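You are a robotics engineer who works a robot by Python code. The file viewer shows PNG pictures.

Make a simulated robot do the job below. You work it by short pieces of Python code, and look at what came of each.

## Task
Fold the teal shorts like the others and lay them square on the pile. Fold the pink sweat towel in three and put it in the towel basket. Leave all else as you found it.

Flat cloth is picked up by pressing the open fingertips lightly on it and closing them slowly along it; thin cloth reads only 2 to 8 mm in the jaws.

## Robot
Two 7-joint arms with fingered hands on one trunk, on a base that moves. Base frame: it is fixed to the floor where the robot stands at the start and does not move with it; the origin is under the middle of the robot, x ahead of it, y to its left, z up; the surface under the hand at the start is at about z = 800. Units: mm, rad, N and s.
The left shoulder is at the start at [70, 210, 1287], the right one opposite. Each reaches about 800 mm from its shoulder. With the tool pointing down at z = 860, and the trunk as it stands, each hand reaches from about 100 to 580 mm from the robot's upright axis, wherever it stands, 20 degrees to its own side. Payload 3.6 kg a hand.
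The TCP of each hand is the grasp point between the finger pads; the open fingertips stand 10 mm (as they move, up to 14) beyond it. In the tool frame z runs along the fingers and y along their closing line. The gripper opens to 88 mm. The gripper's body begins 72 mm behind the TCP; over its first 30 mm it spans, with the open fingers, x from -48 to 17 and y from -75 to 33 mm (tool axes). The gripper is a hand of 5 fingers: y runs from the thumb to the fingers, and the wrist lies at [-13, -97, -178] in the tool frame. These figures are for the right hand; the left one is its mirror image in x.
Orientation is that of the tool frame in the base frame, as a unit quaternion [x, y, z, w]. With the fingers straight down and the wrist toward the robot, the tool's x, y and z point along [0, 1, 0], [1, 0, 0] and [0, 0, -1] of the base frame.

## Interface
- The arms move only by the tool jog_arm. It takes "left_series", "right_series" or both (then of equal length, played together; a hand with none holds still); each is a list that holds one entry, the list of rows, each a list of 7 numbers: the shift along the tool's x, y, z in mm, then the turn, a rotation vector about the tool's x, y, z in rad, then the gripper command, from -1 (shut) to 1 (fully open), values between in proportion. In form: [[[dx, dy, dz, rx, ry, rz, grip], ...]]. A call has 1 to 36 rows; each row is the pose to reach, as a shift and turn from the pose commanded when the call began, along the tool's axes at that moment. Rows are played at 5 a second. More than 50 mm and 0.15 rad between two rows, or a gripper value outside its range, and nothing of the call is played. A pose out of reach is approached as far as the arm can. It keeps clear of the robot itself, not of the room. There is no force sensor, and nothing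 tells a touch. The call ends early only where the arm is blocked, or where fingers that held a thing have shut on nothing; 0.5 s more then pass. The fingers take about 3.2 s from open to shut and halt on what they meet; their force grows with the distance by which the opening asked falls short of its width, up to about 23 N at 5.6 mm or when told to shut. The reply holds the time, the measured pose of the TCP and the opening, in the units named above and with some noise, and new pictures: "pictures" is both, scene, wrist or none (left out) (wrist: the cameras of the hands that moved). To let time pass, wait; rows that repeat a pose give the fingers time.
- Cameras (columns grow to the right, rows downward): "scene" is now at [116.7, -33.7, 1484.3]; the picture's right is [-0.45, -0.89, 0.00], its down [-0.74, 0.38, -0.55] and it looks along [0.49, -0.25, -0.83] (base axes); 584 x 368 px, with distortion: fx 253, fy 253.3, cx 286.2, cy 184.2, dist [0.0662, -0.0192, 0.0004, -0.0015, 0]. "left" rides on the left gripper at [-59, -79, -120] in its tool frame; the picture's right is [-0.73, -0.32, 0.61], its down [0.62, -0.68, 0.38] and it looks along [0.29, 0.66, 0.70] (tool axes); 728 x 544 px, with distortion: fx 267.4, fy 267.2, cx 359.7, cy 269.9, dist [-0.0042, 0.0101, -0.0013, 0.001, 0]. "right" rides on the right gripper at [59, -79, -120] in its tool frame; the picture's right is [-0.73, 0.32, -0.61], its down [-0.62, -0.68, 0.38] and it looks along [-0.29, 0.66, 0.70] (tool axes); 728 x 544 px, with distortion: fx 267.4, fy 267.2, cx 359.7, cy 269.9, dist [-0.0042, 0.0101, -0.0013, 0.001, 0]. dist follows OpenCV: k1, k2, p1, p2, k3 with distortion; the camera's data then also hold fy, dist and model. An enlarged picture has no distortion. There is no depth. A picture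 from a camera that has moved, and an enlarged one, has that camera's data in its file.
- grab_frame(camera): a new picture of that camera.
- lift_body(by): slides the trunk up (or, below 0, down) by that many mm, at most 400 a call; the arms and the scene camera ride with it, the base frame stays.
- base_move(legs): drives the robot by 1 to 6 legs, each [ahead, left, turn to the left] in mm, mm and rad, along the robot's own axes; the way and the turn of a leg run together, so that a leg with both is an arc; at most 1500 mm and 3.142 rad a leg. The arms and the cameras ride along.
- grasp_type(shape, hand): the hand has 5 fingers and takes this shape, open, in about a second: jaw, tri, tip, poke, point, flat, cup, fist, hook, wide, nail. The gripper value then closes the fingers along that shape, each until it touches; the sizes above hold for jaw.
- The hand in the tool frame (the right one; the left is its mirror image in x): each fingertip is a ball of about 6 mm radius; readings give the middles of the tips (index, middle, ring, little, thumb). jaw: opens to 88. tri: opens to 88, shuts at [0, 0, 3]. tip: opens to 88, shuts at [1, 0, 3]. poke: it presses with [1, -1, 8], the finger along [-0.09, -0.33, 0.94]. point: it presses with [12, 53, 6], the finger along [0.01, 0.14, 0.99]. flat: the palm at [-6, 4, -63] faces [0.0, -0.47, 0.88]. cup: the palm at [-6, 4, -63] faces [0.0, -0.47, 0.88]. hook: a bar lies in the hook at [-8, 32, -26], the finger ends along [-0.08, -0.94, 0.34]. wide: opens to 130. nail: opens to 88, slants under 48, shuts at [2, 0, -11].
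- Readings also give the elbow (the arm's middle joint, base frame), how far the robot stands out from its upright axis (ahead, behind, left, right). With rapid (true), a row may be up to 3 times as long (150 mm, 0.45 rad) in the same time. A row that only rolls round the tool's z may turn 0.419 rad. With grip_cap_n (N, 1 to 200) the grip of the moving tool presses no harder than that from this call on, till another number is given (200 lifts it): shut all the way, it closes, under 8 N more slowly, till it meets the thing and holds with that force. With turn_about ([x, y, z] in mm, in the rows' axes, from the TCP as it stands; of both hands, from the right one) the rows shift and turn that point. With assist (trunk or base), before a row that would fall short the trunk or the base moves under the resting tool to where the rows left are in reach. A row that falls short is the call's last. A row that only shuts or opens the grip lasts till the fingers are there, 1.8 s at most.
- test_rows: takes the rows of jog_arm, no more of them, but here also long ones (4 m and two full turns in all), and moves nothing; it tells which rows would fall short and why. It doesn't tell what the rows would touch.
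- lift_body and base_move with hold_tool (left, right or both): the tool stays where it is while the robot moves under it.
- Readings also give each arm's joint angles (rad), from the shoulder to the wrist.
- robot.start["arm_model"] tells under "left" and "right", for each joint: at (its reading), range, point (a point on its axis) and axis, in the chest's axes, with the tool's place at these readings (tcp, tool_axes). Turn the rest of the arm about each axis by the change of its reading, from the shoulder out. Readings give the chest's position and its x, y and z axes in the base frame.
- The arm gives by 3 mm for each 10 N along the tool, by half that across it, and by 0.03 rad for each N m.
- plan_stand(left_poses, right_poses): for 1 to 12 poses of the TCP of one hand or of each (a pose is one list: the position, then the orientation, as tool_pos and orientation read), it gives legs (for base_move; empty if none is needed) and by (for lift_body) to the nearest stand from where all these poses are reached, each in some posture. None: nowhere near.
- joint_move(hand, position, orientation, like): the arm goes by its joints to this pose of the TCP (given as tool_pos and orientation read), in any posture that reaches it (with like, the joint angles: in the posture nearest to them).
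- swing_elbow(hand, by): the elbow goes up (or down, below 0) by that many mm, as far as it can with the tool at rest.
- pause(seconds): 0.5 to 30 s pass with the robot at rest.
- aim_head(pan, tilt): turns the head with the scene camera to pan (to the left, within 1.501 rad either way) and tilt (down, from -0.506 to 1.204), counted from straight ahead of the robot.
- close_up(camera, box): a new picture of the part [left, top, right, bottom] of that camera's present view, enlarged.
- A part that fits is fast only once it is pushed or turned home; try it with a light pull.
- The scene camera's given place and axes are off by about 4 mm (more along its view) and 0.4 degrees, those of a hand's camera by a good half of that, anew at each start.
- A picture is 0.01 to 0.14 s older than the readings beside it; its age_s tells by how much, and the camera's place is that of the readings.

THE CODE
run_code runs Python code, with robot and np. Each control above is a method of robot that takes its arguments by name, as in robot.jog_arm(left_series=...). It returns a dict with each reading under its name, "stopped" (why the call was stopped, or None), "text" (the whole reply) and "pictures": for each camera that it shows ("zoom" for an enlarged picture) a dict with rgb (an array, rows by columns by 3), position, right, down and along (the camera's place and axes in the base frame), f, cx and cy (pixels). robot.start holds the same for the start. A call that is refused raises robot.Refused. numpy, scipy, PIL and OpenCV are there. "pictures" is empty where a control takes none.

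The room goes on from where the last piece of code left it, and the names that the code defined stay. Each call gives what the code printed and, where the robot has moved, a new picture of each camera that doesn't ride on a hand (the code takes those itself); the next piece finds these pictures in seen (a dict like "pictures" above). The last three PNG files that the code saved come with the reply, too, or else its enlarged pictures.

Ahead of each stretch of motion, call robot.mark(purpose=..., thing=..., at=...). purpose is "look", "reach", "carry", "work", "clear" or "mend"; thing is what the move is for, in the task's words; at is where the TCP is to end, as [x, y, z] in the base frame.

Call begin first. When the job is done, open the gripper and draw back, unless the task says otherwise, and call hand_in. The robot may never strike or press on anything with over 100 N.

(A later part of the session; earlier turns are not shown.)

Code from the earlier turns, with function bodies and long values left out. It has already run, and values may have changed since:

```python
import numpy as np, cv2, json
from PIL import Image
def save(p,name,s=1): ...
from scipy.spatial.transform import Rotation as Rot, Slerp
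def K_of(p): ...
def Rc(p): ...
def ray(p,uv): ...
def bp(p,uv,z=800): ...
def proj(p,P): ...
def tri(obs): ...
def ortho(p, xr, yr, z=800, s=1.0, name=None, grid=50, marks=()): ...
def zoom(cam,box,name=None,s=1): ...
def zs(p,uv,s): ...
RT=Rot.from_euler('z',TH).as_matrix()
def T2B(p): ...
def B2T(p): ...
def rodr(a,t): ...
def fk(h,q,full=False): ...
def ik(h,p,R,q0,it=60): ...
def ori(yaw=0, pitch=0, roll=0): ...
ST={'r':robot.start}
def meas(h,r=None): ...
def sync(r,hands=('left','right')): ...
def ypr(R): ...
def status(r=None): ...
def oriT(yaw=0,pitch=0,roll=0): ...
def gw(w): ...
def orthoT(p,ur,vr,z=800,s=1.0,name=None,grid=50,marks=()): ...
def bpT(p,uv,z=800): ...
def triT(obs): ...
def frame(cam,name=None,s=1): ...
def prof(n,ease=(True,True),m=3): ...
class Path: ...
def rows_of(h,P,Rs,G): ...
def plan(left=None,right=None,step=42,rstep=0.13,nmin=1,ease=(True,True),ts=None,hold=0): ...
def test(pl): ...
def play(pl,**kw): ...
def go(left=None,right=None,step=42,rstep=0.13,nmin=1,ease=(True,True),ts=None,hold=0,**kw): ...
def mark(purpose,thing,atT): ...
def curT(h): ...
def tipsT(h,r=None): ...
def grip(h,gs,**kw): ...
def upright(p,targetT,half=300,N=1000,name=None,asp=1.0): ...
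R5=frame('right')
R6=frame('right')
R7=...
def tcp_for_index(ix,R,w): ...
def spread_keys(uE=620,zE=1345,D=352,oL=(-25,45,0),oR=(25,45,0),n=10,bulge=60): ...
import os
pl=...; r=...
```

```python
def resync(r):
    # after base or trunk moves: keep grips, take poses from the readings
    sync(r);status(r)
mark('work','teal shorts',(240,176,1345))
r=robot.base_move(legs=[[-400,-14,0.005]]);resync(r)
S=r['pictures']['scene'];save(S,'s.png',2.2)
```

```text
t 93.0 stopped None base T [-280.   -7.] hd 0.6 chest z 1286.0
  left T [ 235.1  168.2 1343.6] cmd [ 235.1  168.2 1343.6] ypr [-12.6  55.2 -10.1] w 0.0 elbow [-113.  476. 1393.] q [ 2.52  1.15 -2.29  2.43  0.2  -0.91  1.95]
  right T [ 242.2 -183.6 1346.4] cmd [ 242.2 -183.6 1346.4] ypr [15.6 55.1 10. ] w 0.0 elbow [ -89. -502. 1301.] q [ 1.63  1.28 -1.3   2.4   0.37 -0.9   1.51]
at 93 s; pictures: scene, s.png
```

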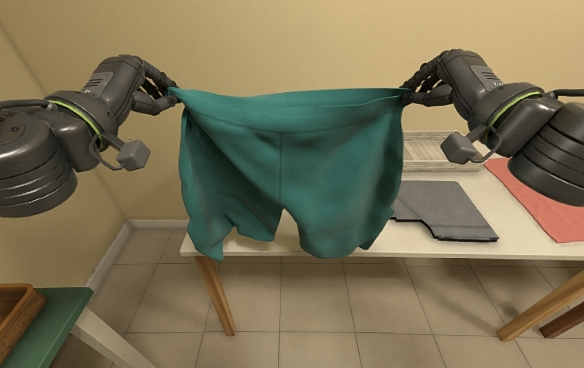

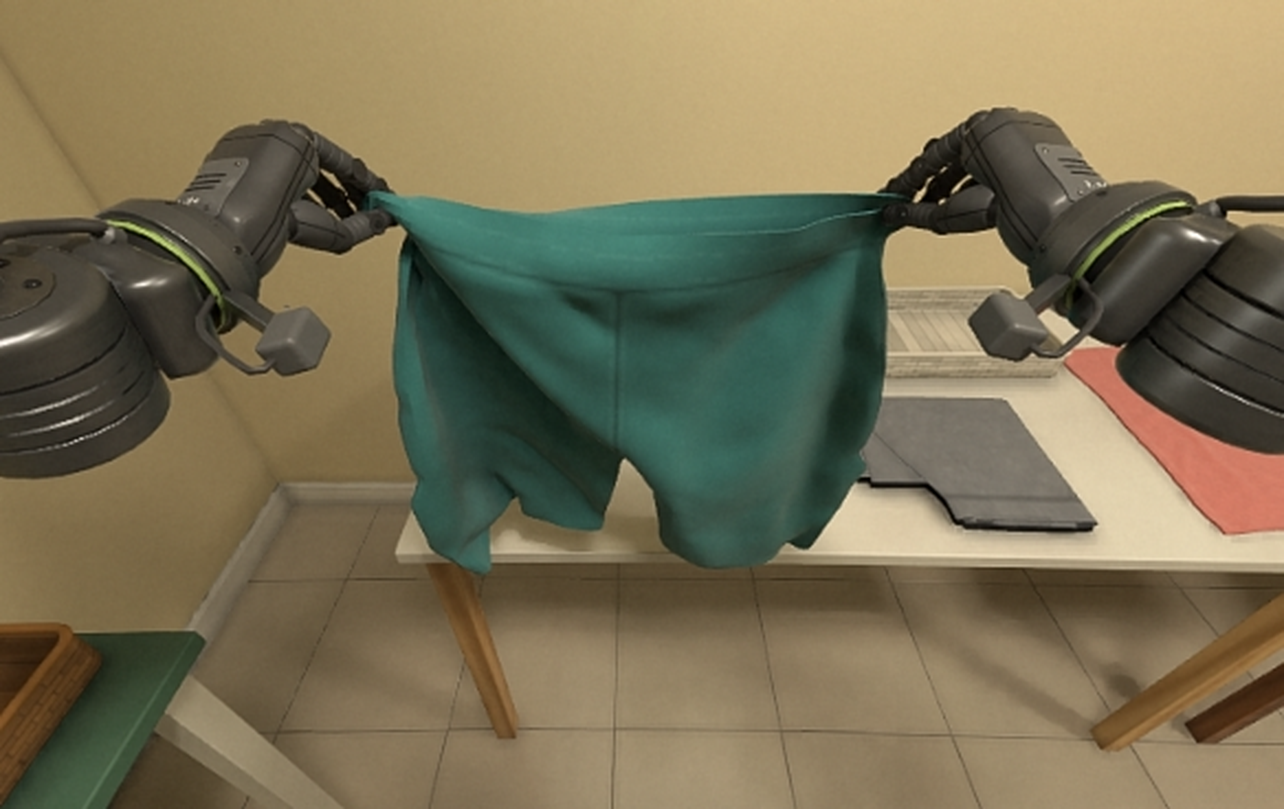

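```python
print('green corner',[bpT(*zs(S,(205,635),2.2),z).round() for z in (700,800,900)],triT([zs(S,(205,635),2.2),(upright(R5,(570,20,1150),220,1000),(376,492))]))
print('legs',bpT(*zs(S,(498,738),2.2),0).round(),bpT(*zs(S,(516,738),2.2),0).round(),bpT(*zs(S,(1105,750),2.2),0).round(),'table FL',bpT(*zs(S,(397,553),2.2),801).round(),bpT(*zs(S,(1200,560),2.2),801).round())
KL=[((222,172,1250),oriT(-15,48,-10)),((225,172,1050),oriT(-12,32,-8)),((240,172,852),oriT(-10,18,-6))]
KR=[((225,-188,1250),oriT(15,48,10)),((227,-190,1050),oriT(12,32,8)),((242,-190,852),oriT(10,18,6))]
pl=plan(KL,KR,step=36,ts=[1,3,5]);t=test(pl)
```

```text
green corner [array([264., 614., 700.]), array([214., 536., 800.]), array([163., 459., 900.])] (array([248.6, 526.7, 936.1]), [106.0, 106.0])
legs [358. 315.   0.] [357. 272.   0.] [  358. -1116.     0.] table FL [331. 336. 801.] [ 336. -806.  801.]
18 rows: every row is in reach
left fingertips at the last pose, as now bent (base frame): [[281.0, 108.0, 851.0], [273.0, 124.0, 850.0], [281.0, 138.0, 848.0], [284.0, 152.0, 858.0], [268.0, 110.0, 852.0]]
right fingertips at the last pose, as now bent (base frame): [[203.0, -232.0, 850.0], [200.0, -245.0, 848.0], [196.0, -260.0, 848.0], [193.0, -274.0, 857.0], [194.0, -235.0, 846.0]]
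at 95 s; pictures: scene
```

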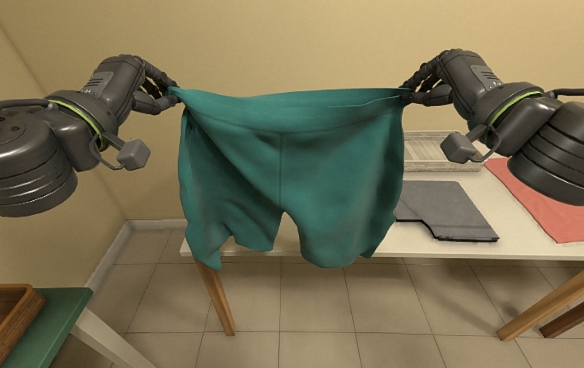

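```python
mark('work','teal shorts',(240,172,852))
r=play(pl);status(r)
S=frame('scene','s.png',2.2);frame('left','l.png');frame('right','r.png');
```

```text
t 99.5 stopped None base T [-280.   -7.] hd 0.6 chest z 1287.0
  left T [240.5 170.4 852. ] cmd [240. 172. 852.] ypr [-10.   18.2  -6. ] w 0.0 elbow [   2.  407. 1196.] q [ 1.24  0.79 -2.17  1.75 -0.35 -0.76  2.18]
  right T [ 242.5 -188.4  851.1] cmd [ 242. -190.  852.] ypr [10.  18.1  6. ] w 0.0 elbow [ -42. -439. 1151.] q [ 0.89  0.9  -1.7   1.75 -0.28 -0.68  1.82]
at 100 s; pictures: scene, s.png, l.png, r.png
```

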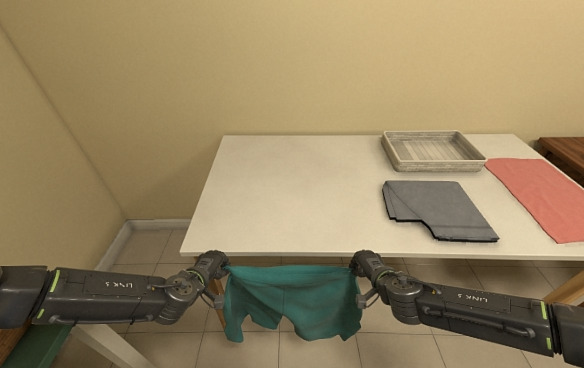

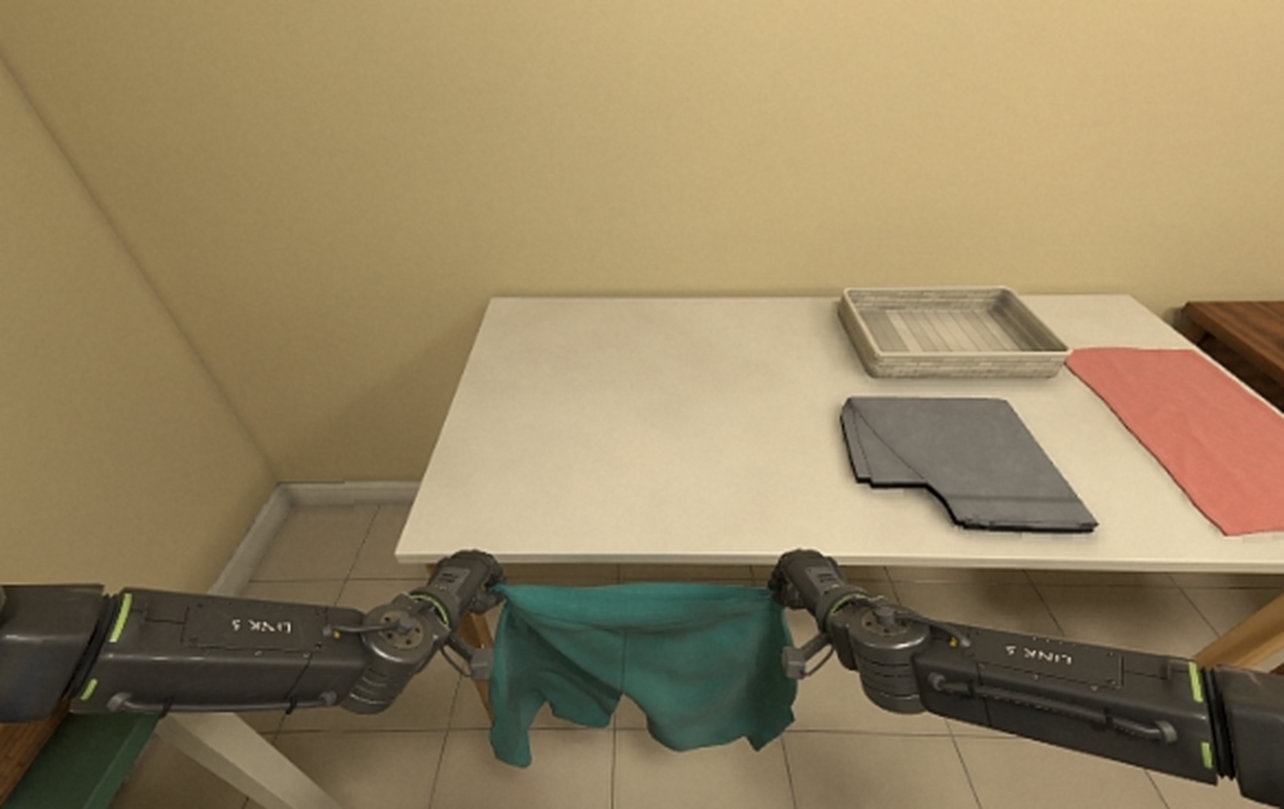

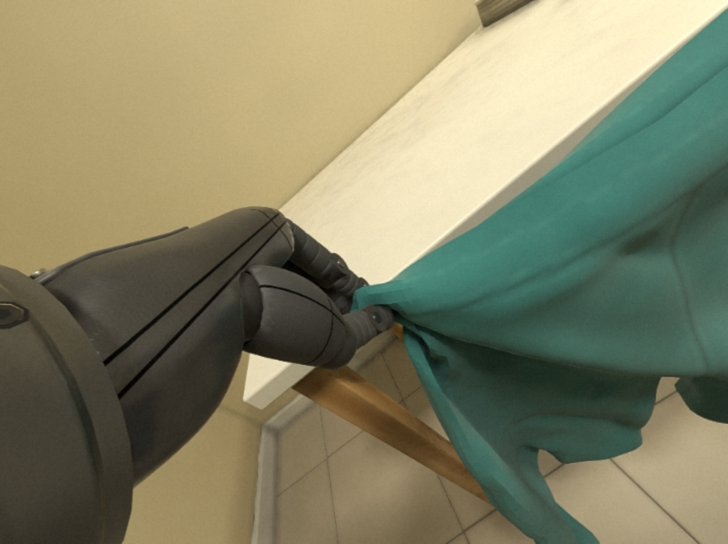

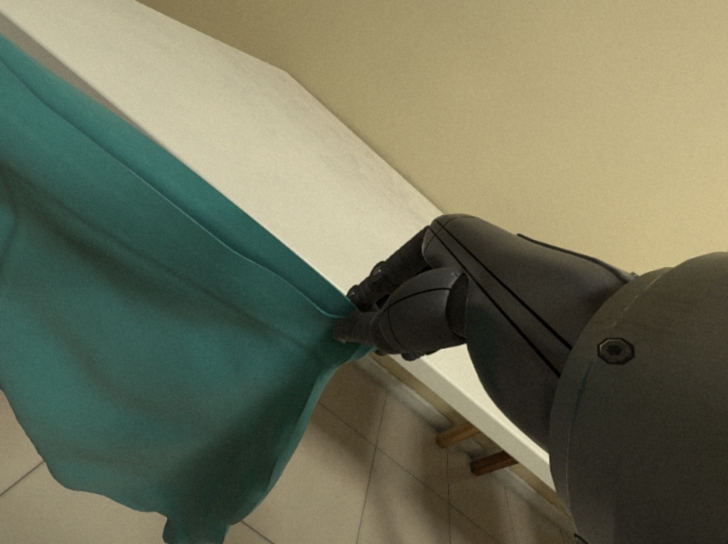

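```python
FAR=S;FARpile=zoom('scene',[370,170,510,250]);FARbask=zoom('scene',[370,120,500,180]);FARtow=zoom('scene',[470,140,584,255])
mark('work','teal shorts',(540,172,852))
r=robot.base_move(legs=[[300,-8,-0.008]]);resync(r)
S=frame('scene');zoom('scene',[150,170,430,368],'s.png',2.2);frame('left','l.png');frame('right','r.png');
```

```text
t 103.1 stopped None base T [ 20. -15.] hd -0.0 chest z 1287.0
  left T [542.3 159.1 851.8] cmd [542.3 159.1 851.8] ypr [-10.5  18.1  -6.1] w 0.0 elbow [ 305.  397. 1196.] q [ 1.24  0.79 -2.17  1.75 -0.35 -0.76  2.18]
  right T [ 541.6 -199.4  850.9] cmd [ 541.6 -199.4  850.9] ypr [ 9.6 17.9  6.2] w 0.0 elbow [ 255. -448. 1151.] q [ 0.9   0.9  -1.7   1.75 -0.27 -0.67  1.82]
at 104 s; pictures: scene, s.png, l.png, r.png
```

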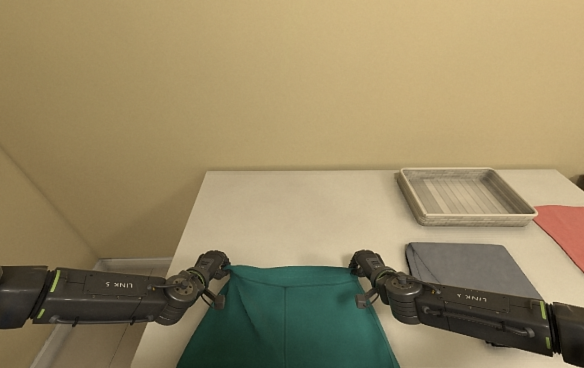

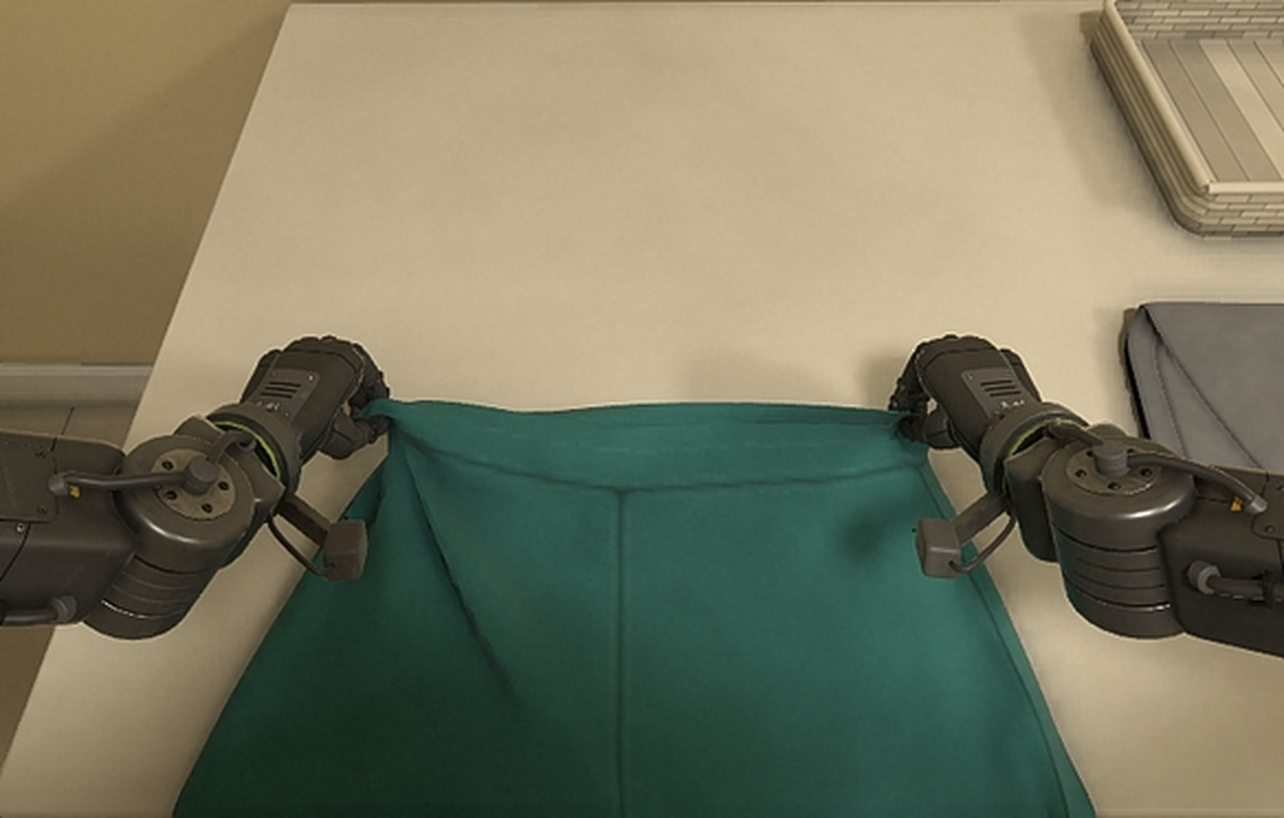

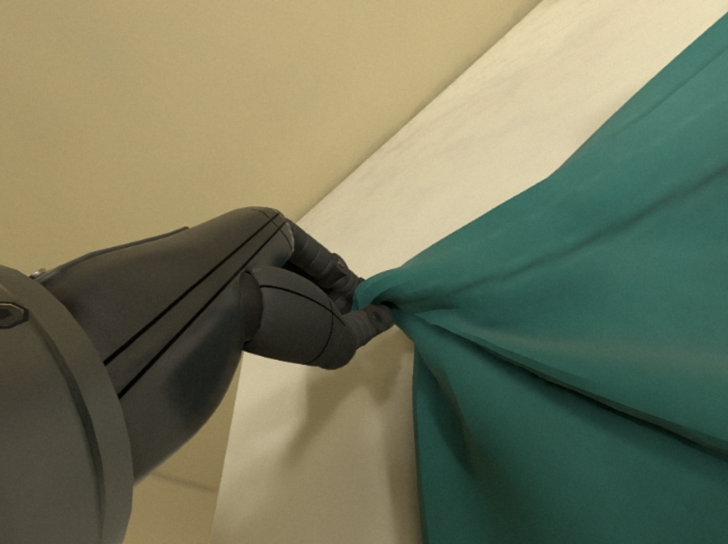

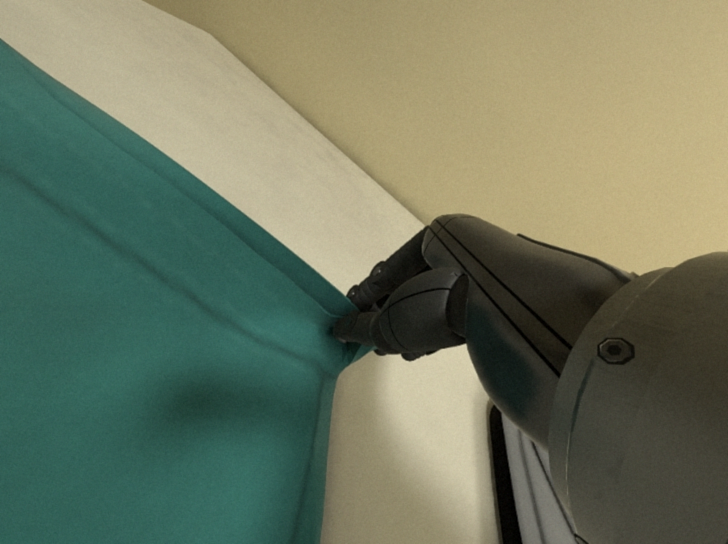

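```python
def reach(h,baseT,hd,cz,pT,R,seeds=None):
    Rb=Rot.from_euler('z',hd,degrees=True).as_matrix()
    p=Rb.T@(np.array(pT,float)-np.array([baseT[0],baseT[1],cz]))-np.array([3,3,0]);Q=Rb.T@RT.T@R
    best=None
    for qs in seeds or [np.array(ST['r'][h+'_joint angles']),np.array([0.6,0.5,-0.8,1.6,0.5,-0.8,0.8]),np.array([0.3,0.6,0.3,2.0,1.5,-1.0,0]),np.array([1.0,0.8,-1.5,1.6,2.3,-1.0,0])]:
        q,ep,er=ik(h,p,Q,qs,60)
        if best is None or ep+er*200<best[1]+best[2]*200: best=(q,ep,er)
        if ep<1 and er<0.01: break
    return best
for cz in (1287,1240,1200,1170):
    for bu in (200,240):
        print(cz,bu,[round(reach('right',(bu,-15),0,cz,(880,-200,815),oriT(5,p))[1]) for p in (0,15,30)])
```

```text
1287 200 [0, 0, 0]
1287 240 [0, 0, 0]
1240 200 [0, 0, 0]
1240 240 [0, 0, 0]
1200 200 [0, 0, 0]
1200 240 [0, 0, 0]
1170 200 [0, 0, 0]
1170 240 [0, 0, 0]
at 104 s; pictures: none, as the robot has not moved
```

```python
for u in (700,800,850,880,950,1000):
    q,ep,er=reach('right',(200,-15),0,1287,(u,-200,815),oriT(5,0));print(u,q.round(2),round(ep,1),round(er,3),fk('right',q)[0].round())
print(fk('right',np.array(ST['r']['right_joint angles']))[0])
```

```text
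700 [ 1.06  0.78 -1.87  1.67  0.27 -0.78  1.54] 0.0 0.0 [ 497. -188. -472.]
800 [ 1.2   0.55 -1.99  1.21  0.59 -0.53  1.36] 0.2 0.001 [ 597. -188. -472.]
850 [ 1.25  0.36 -2.15  0.87  0.99 -0.35  1.13] 0.0 0.0 [ 647. -188. -472.]
880 [ 1.2   0.21 -2.19  0.53  1.61 -0.3   0.55] 0.1 0.0 [ 677. -188. -472.]
950 [ 1.07  0.18 -1.67  0.37  1.26 -0.35  0.39] 50.6 0.074 [ 697. -189. -464.]
1000 [ 1.09  0.16 -1.82  0.34  1.35 -0.29  0.45] 94.2 0.114 [ 704. -193. -462.]
[ 516.20389702 -184.30062844 -432.87129764]
at 104 s; pictures: none, as the robot has not moved
```

```python
mark('work','teal shorts',(870,165,830))
r=robot.aim_head(pan=0,tilt=1.12);ST['r']=r
r=robot.base_move(legs=[[205,0,0]]);resync(r)
pl=plan([((850,163,836),oriT(-8,12,-6))],[((850,-200,836),oriT(8,12,6))],step=25);t=test(pl)
if 'every row' in t['text']:
    r=play(pl);status(r)
S=frame('scene','s.png',2.2);orthoT(S,(300,950),(-450,400),z=803,s=1.4,name='o.png');
```

```text
t 107.2 stopped None base T [221. -14.] hd 0.1 chest z 1286.9
  left T [746.4 158.9 851.1] cmd [746.4 158.9 851.1] ypr [-10.3  18.1  -6. ] w 0.0 elbow [ 508.  399. 1197.] q [ 1.24  0.8  -2.17  1.76 -0.34 -0.77  2.18]
  right T [ 747.4 -197.6  849.9] cmd [ 747.4 -197.6  849.9] ypr [ 9.6 17.9  6.1] w 0.0 elbow [ 458. -449. 1151.] q [ 0.89  0.91 -1.7   1.76 -0.28 -0.68  1.82]
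8 rows: every row is in reach
left fingertips at the last pose, as now bent (base frame): [[872.0, -31.0, 836.0], [864.0, -14.0, 837.0], [871.0, 0.0, 835.0], [875.0, 13.0, 844.0], [859.0, -29.0, 839.0]]
right fingertips at the last pose, as now bent (base frame): [[793.0, -370.0, 836.0], [789.0, -384.0, 833.0], [784.0, -399.0, 834.0], [781.0, -413.0, 844.0], [782.0, -374.0, 834.0]]
t 109.4 stopped None base T [222. -14.] hd 0.1 chest z 1287.5
  left T [847.8 161.  837.6] cmd [850. 163. 836.] ypr [-8.1 11.9 -6.3] w 0.0 elbow [ 556.  333. 1200.] q [ 1.31  0.54 -2.21  1.26 -0.02 -0.42  2.13]
  right T [ 848.1 -198.3  837.4] cmd [ 850. -200.  836.] ypr [ 8.4 12.1  6. ] w 0.0 elbow [ 526. -386. 1162.] q [ 1.1   0.64 -1.82  1.26  0.15 -0.42  1.62]
at 109 s; pictures: scene, s.png, o.png
```

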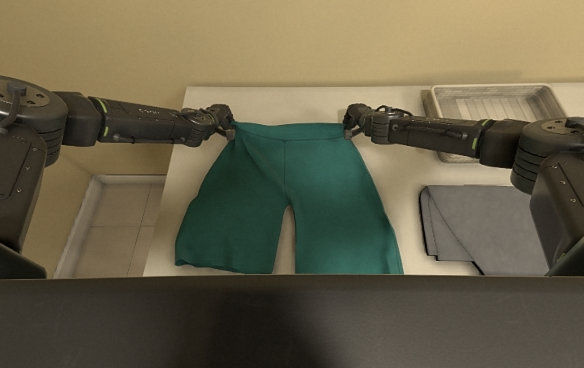

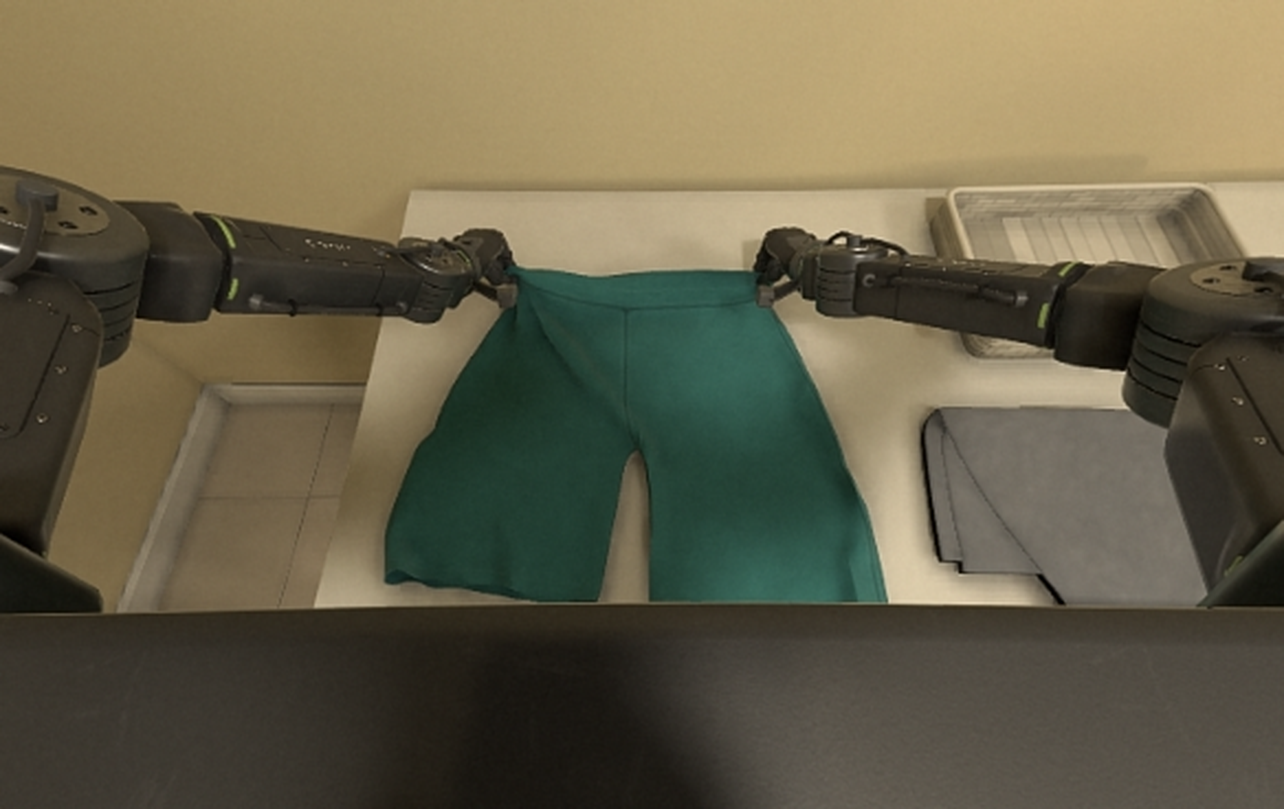

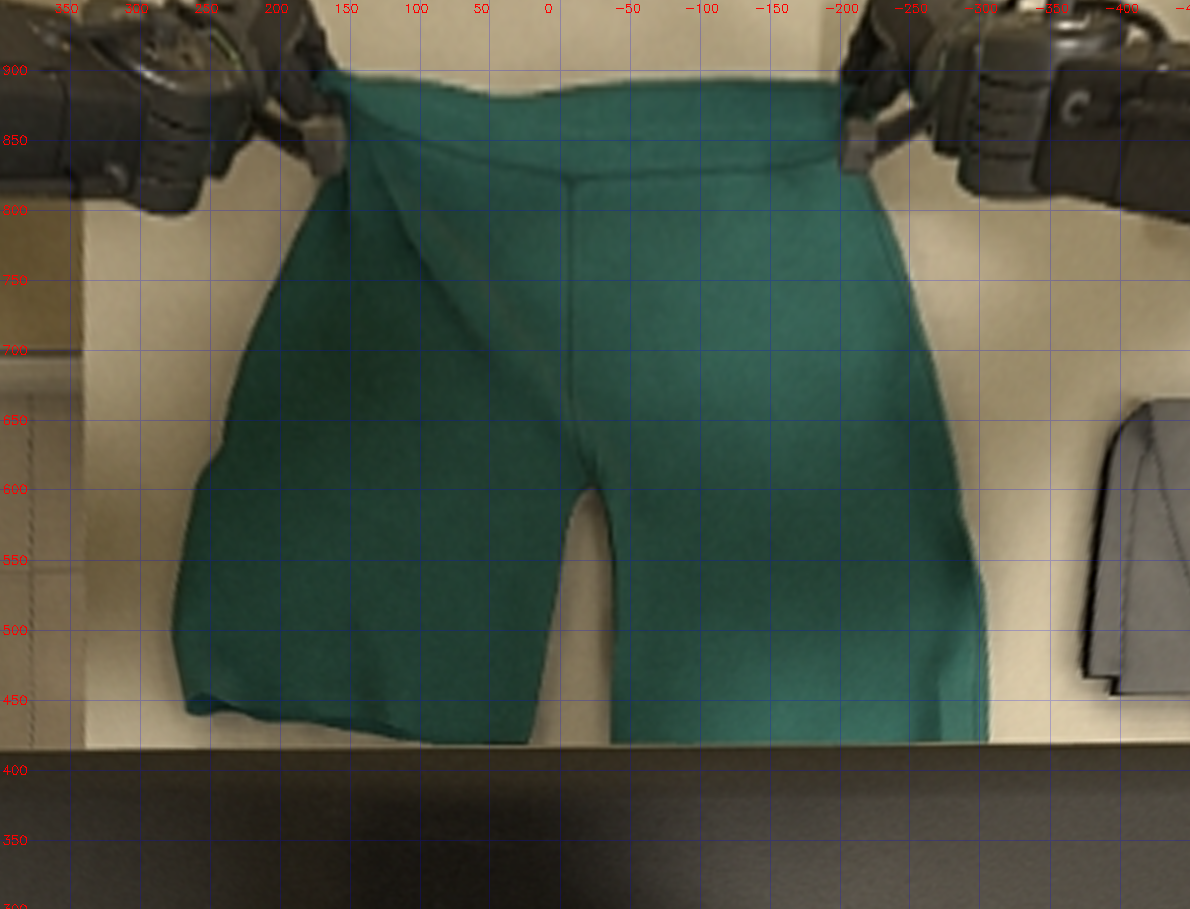

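```python
mark('work','teal shorts',(872,-200,819))
r=go([((853,167,820),oriT(-6,6,-4))],[((876,-200,820),oriT(6,8,4))],step=12)
mark('clear','teal shorts',(872,-215,900))
r=go([((858,169,824),None,gw(34))],[((880,-201,824),None,gw(34))],nmin=6,ease=(False,False))
S=frame('scene');frame('left','l.png');frame('right','r.png');
```

```text
t 110.6 stopped None base T [222. -14.] hd 0.1 chest z 1286.5
  left T [851.6 163.7 822.5] cmd [853. 167. 820.] ypr [-6.3  6.2 -4.2] w 0.0 elbow [ 567.  312. 1200.] q [ 1.33  0.46 -2.27  1.16  0.3  -0.37  1.9 ]
  right T [ 874.3 -196.8  822.4] cmd [ 876. -200.  820.] ypr [6.2 8.  4.1] w 0.0 elbow [ 553. -345. 1167.] q [ 1.18  0.49 -1.96  1.04  0.42 -0.35  1.52]
t 112.6 stopped None base T [222. -14.] hd 0.1 chest z 1287.0
  left T [857.  169.2 825.7] cmd [858. 169. 824.] ypr [-6.1  6.1 -3.9] w 32.3 elbow [ 565.  315. 1199.] q [ 1.32  0.47 -2.24  1.14  0.35 -0.36  1.82]
  right T [ 879.3 -201.   825.7] cmd [ 880. -201.  824.] ypr [6.1 8.2 3.8] w 34.6 elbow [ 555. -344. 1171.] q [ 1.19  0.49 -1.98  1.02  0.44 -0.35  1.51]
at 113 s; pictures: scene, l.png, r.png
```

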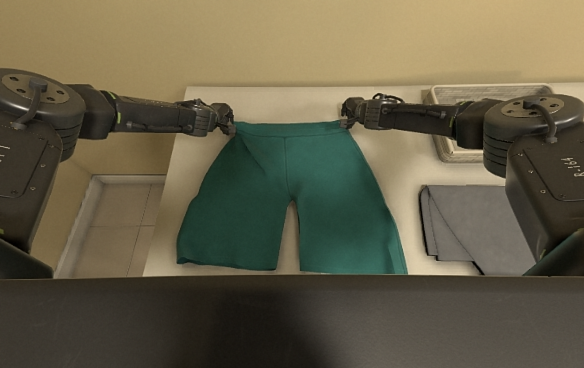

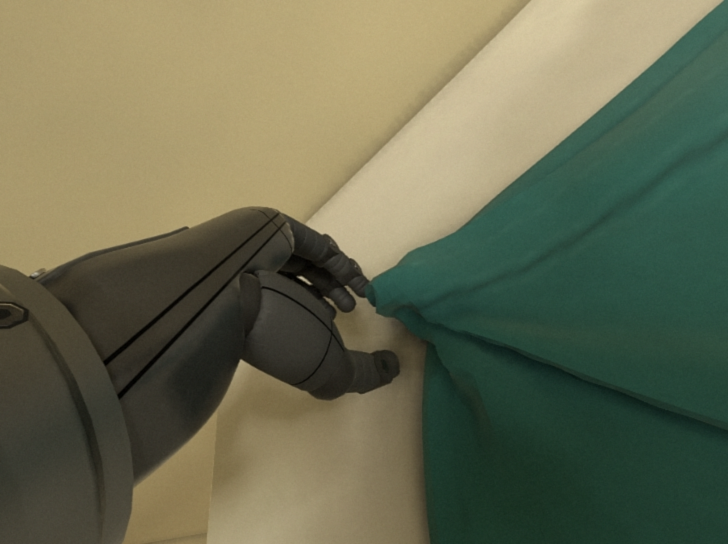

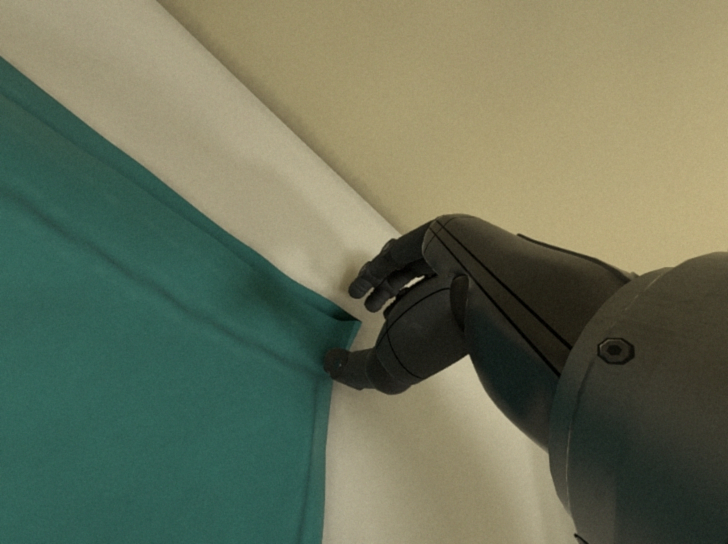

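```python
r=go([((862,195,826),None,gw(48)),((850,230,860),None,gw(60)),((800,250,930),oriT(-10,8,0),gw(64))],[((878,-208,850),None,gw(46)),((865,-225,890),oriT(12,8,0),gw(56)),((830,-270,930),oriT(25,8,0),gw(60))],step=25)
S=frame('scene');Zs=zoom('scene',[160,100,430,290],'s.png',2.2);orthoT(Zs,(380,950),(-400,350),z=804,s=1.6,name='o.png');frame('left','l.png');
```

```text
t 115.1 stopped None base T [222. -14.] hd 0.1 chest z 1285.9
  left T [798.2 250.8 931.6] cmd [800. 250. 930.] ypr [-9.9  8.1  0.2] w 65.4 elbow [ 495.  430. 1270.] q [ 1.58  0.94 -2.22  1.71  0.4  -0.5   1.48]
  right T [ 828.1 -270.4  931.9] cmd [ 830. -270.  930.] ypr [25.   8.1 -0.1] w 57.4 elbow [ 521. -434. 1285.] q [ 1.66  0.82 -2.37  1.5   0.62 -0.13  1.21]
at 115 s; pictures: scene, s.png, o.png, l.png
```

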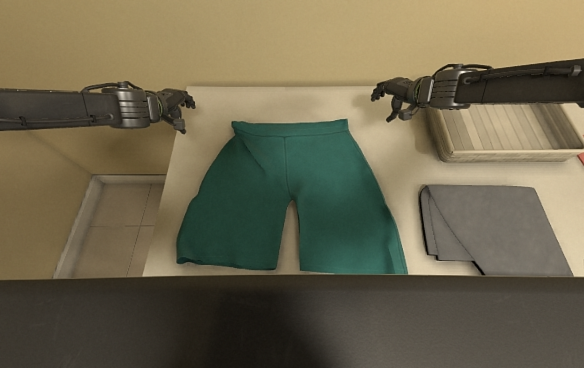

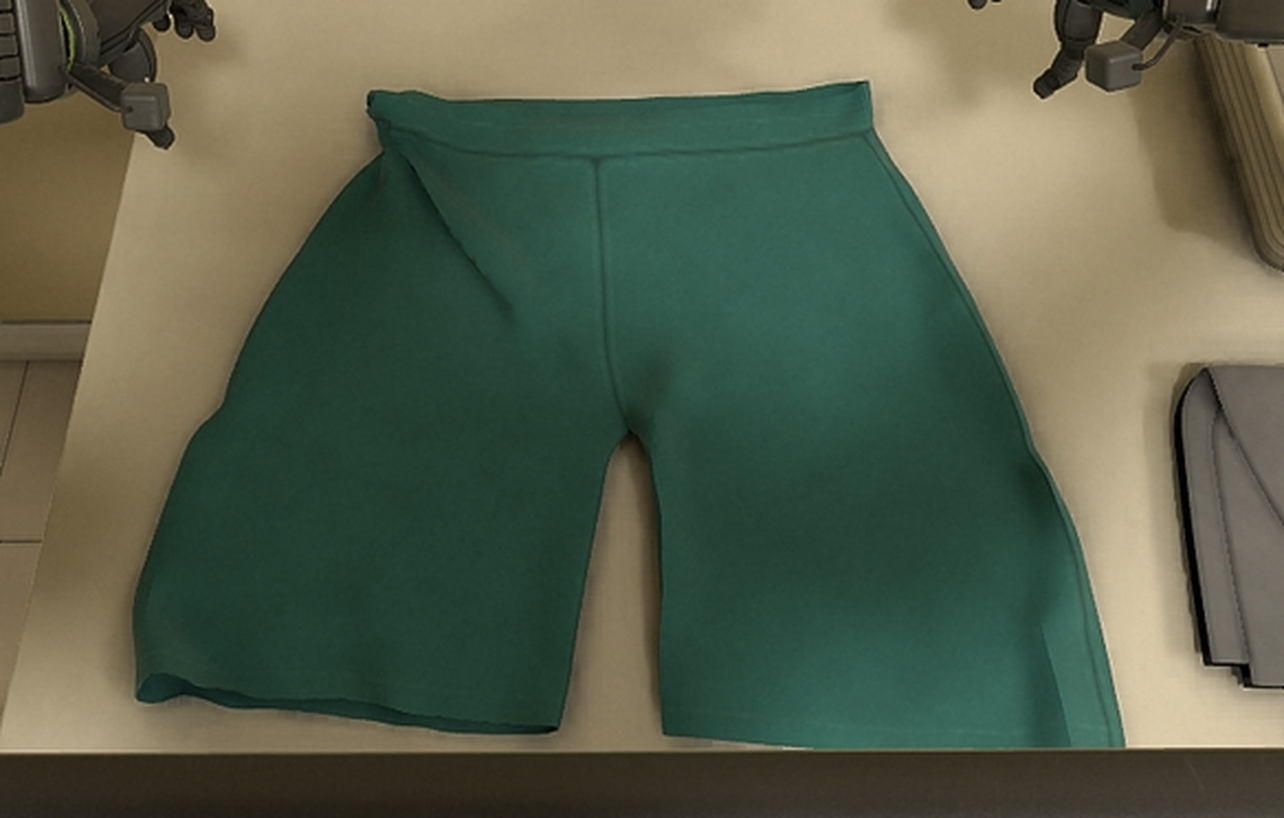

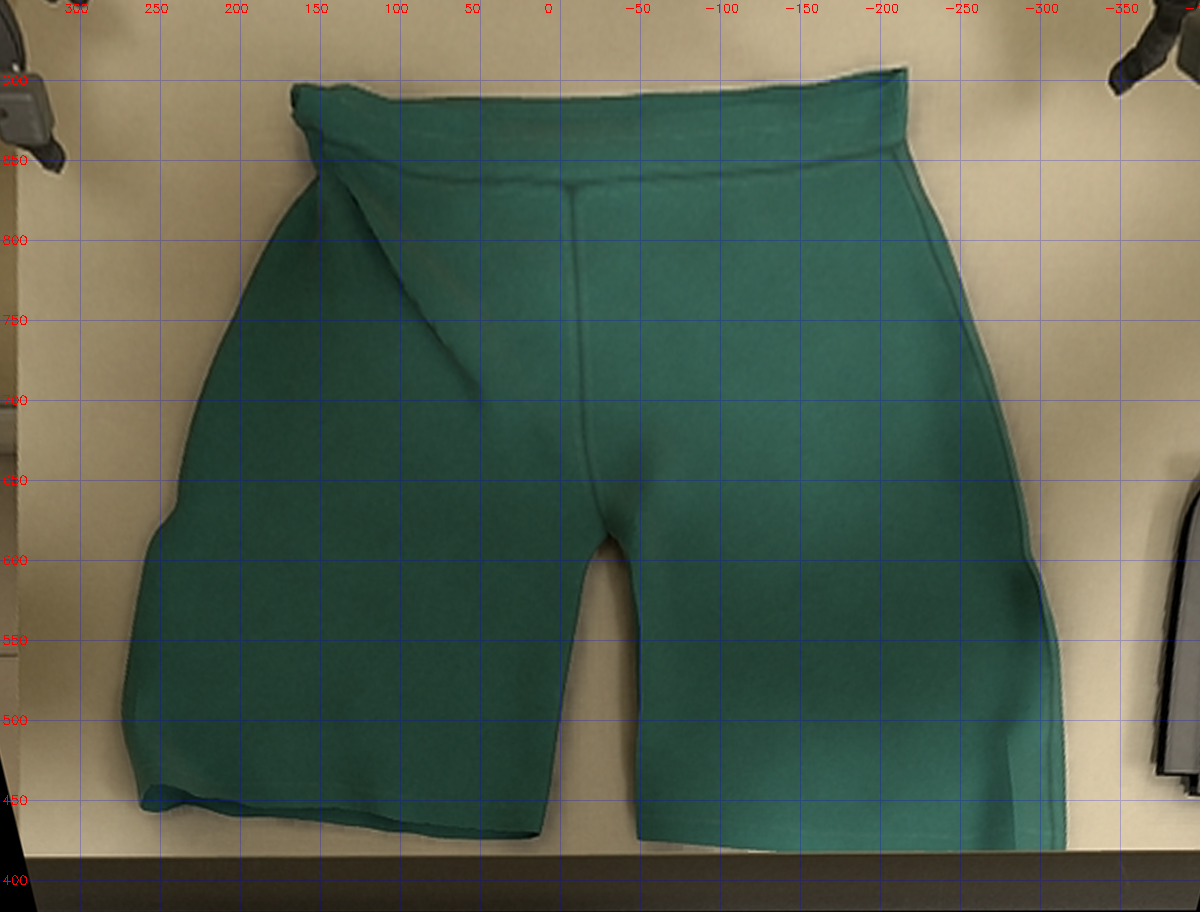

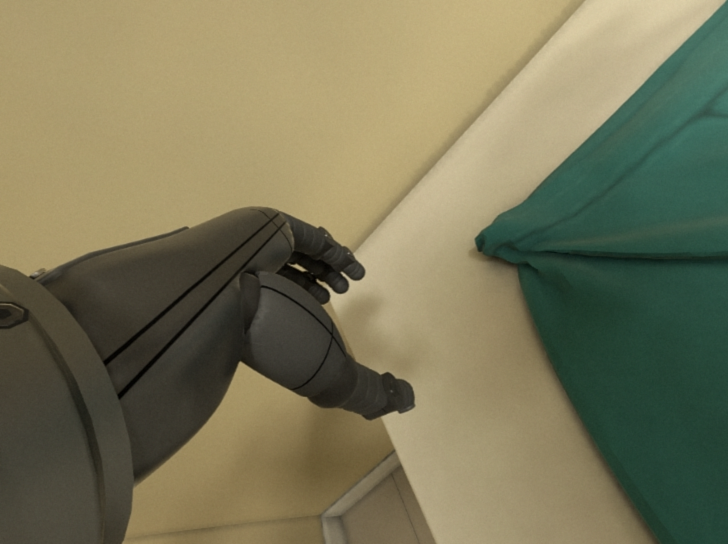

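```python
Lc=zoom('left',[455,170,615,320],'z1.png',1.6);Sc=zoom('scene',[220,108,280,168],'z2.png',2.2)
orthoT(Lc,(780,930),(60,220),z=808,s=5,grid=20,name='o.png');
```

```text
at 115 s; pictures: z1.png, z2.png, o.png
```

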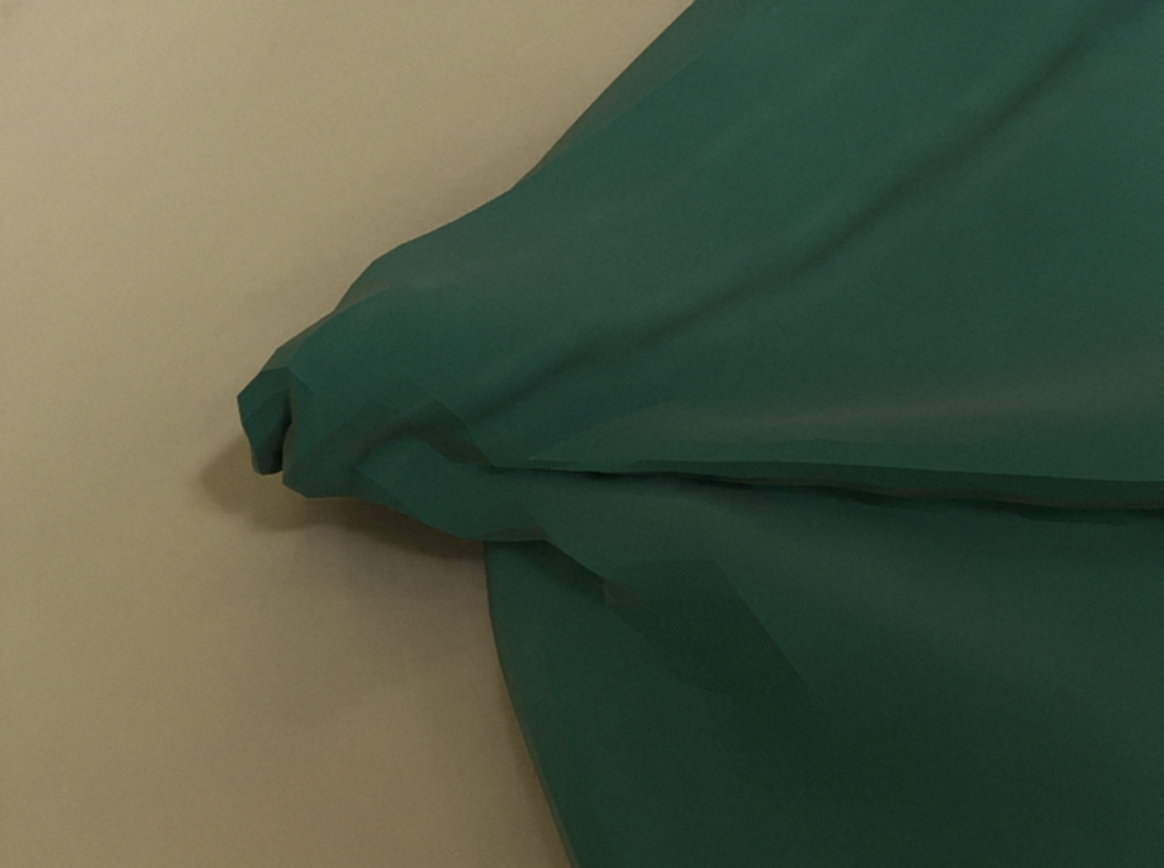

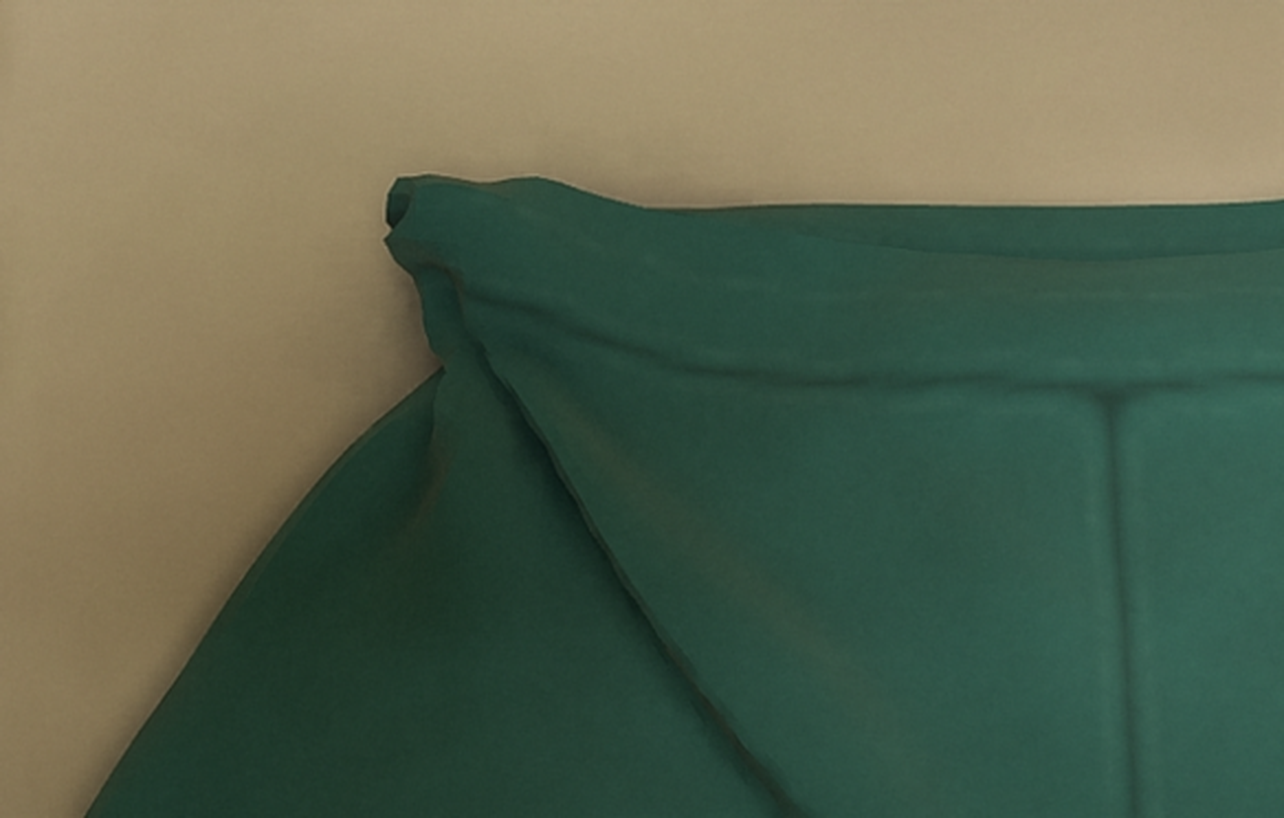

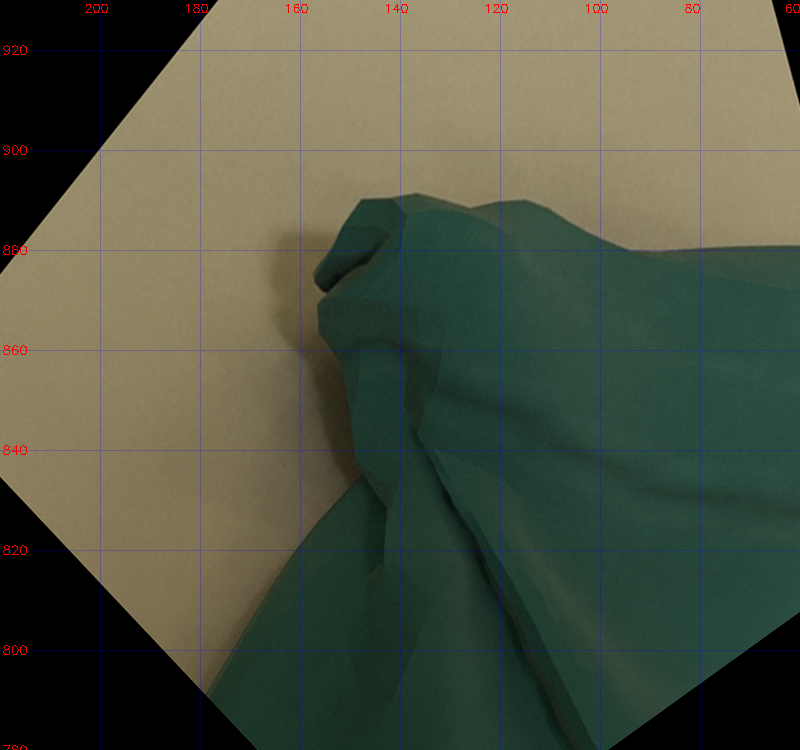

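```python
print('tip',triT([zs(Lc,(238,395),1.6),zs(Sc,(398,178),2.2)]))
print('lip',triT([zs(Lc,(285,485),1.6),zs(Sc,(385,238),2.2)]))
print('hump',triT([zs(Lc,(402,245),1.6),zs(Sc,(540,177),2.2)]))
print('dip',triT([zs(Lc,(510,190),1.6),zs(Sc,(645,208),2.2)]))
print('cross',triT([zs(Lc,(487,540),1.6),zs(Sc,(443,368),2.2)]))
print('pleat start',triT([zs(Lc,(530,461),1.6),zs(Sc,(487,347),2.2)]))
Lw=frame('left');Rw=frame('right','r.png',1.5)
# table corner as a check on the two cameras
print(bpT(S,(188.5,86),801))
```

```text
tip (array([864. , 156. , 841.2]), [1.5, 1.5])
lip (array([855.7, 160.8, 829. ]), [2.2, 2.2])
hump (array([863.7, 123.5, 840.6]), [2.4, 2.4])
dip (array([868.7, 101.8, 824.7]), [1.7, 1.7])
cross (array([832.6, 148.2, 813.1]), [0.7, 0.7])
pleat start (array([833.3, 136.9, 819.9]), [0.9, 0.9])
[1052.12309612  333.60842846  801.        ]
at 115 s; pictures: r.png
```

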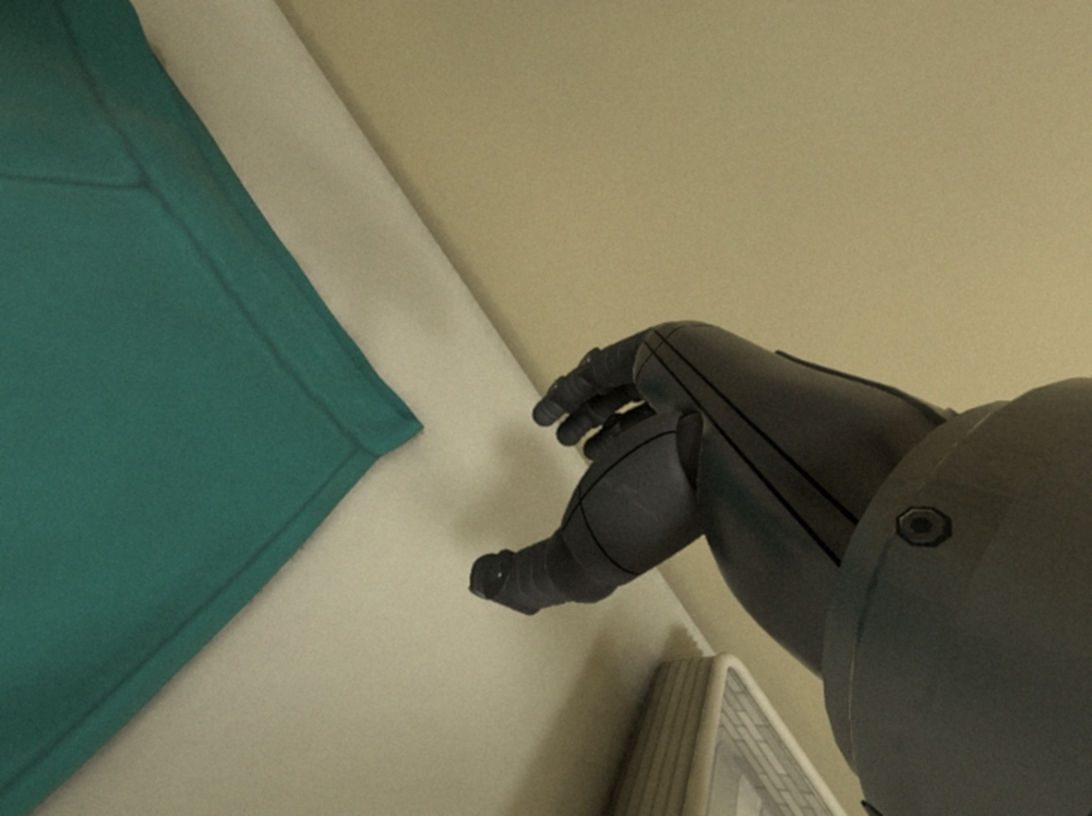

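```python
def tcp_for_thumb(th,R,w,z): 
    p=np.array([th[0],th[1],0.])-B2T(R@np.array([0,-(w/2+6),0]));p[2]=z;return p
th=(803,156)
Ra=oriT(-14,0,0);Rb=oriT(13,0,0)
pa=tcp_for_thumb(th,Ra,24,813)
mark('mend','teal shorts',pa)
r=go([(pa+[0,15,70],Ra,gw(30)),(pa+[0,0,35],Ra,gw(24)),(pa,Ra,gw(24))],step=22)
print(tipsT('left'))
zoom('left',[260,200,560,440],'l1.png',1.2)
```

```text
t 118.1 stopped None base T [222. -14.] hd 0.1 chest z 1287.0
  left T [819.4 151.4 814.8] cmd [820.5 151.6 813. ] ypr [-13.9   0.2  -0.1] w 23.9 elbow [ 559.  324. 1193.] q [ 1.28  0.51 -2.14  1.24  0.58 -0.42  1.39]
  right T [ 828.2 -270.5  931.8] cmd [ 830. -270.  930.] ypr [25.   8.1 -0.1] w 57.4 elbow [ 522. -434. 1286.] q [ 1.66  0.82 -2.37  1.5   0.62 -0.13  1.21]
[[834.4 143.  812.3]
 [838.9 155.7 811.5]
 [843.6 168.8 815.2]
 [846.9 181.8 824.7]
 [801.7 156.5 811.7]]
at 118 s; pictures: scene, l1.png
```

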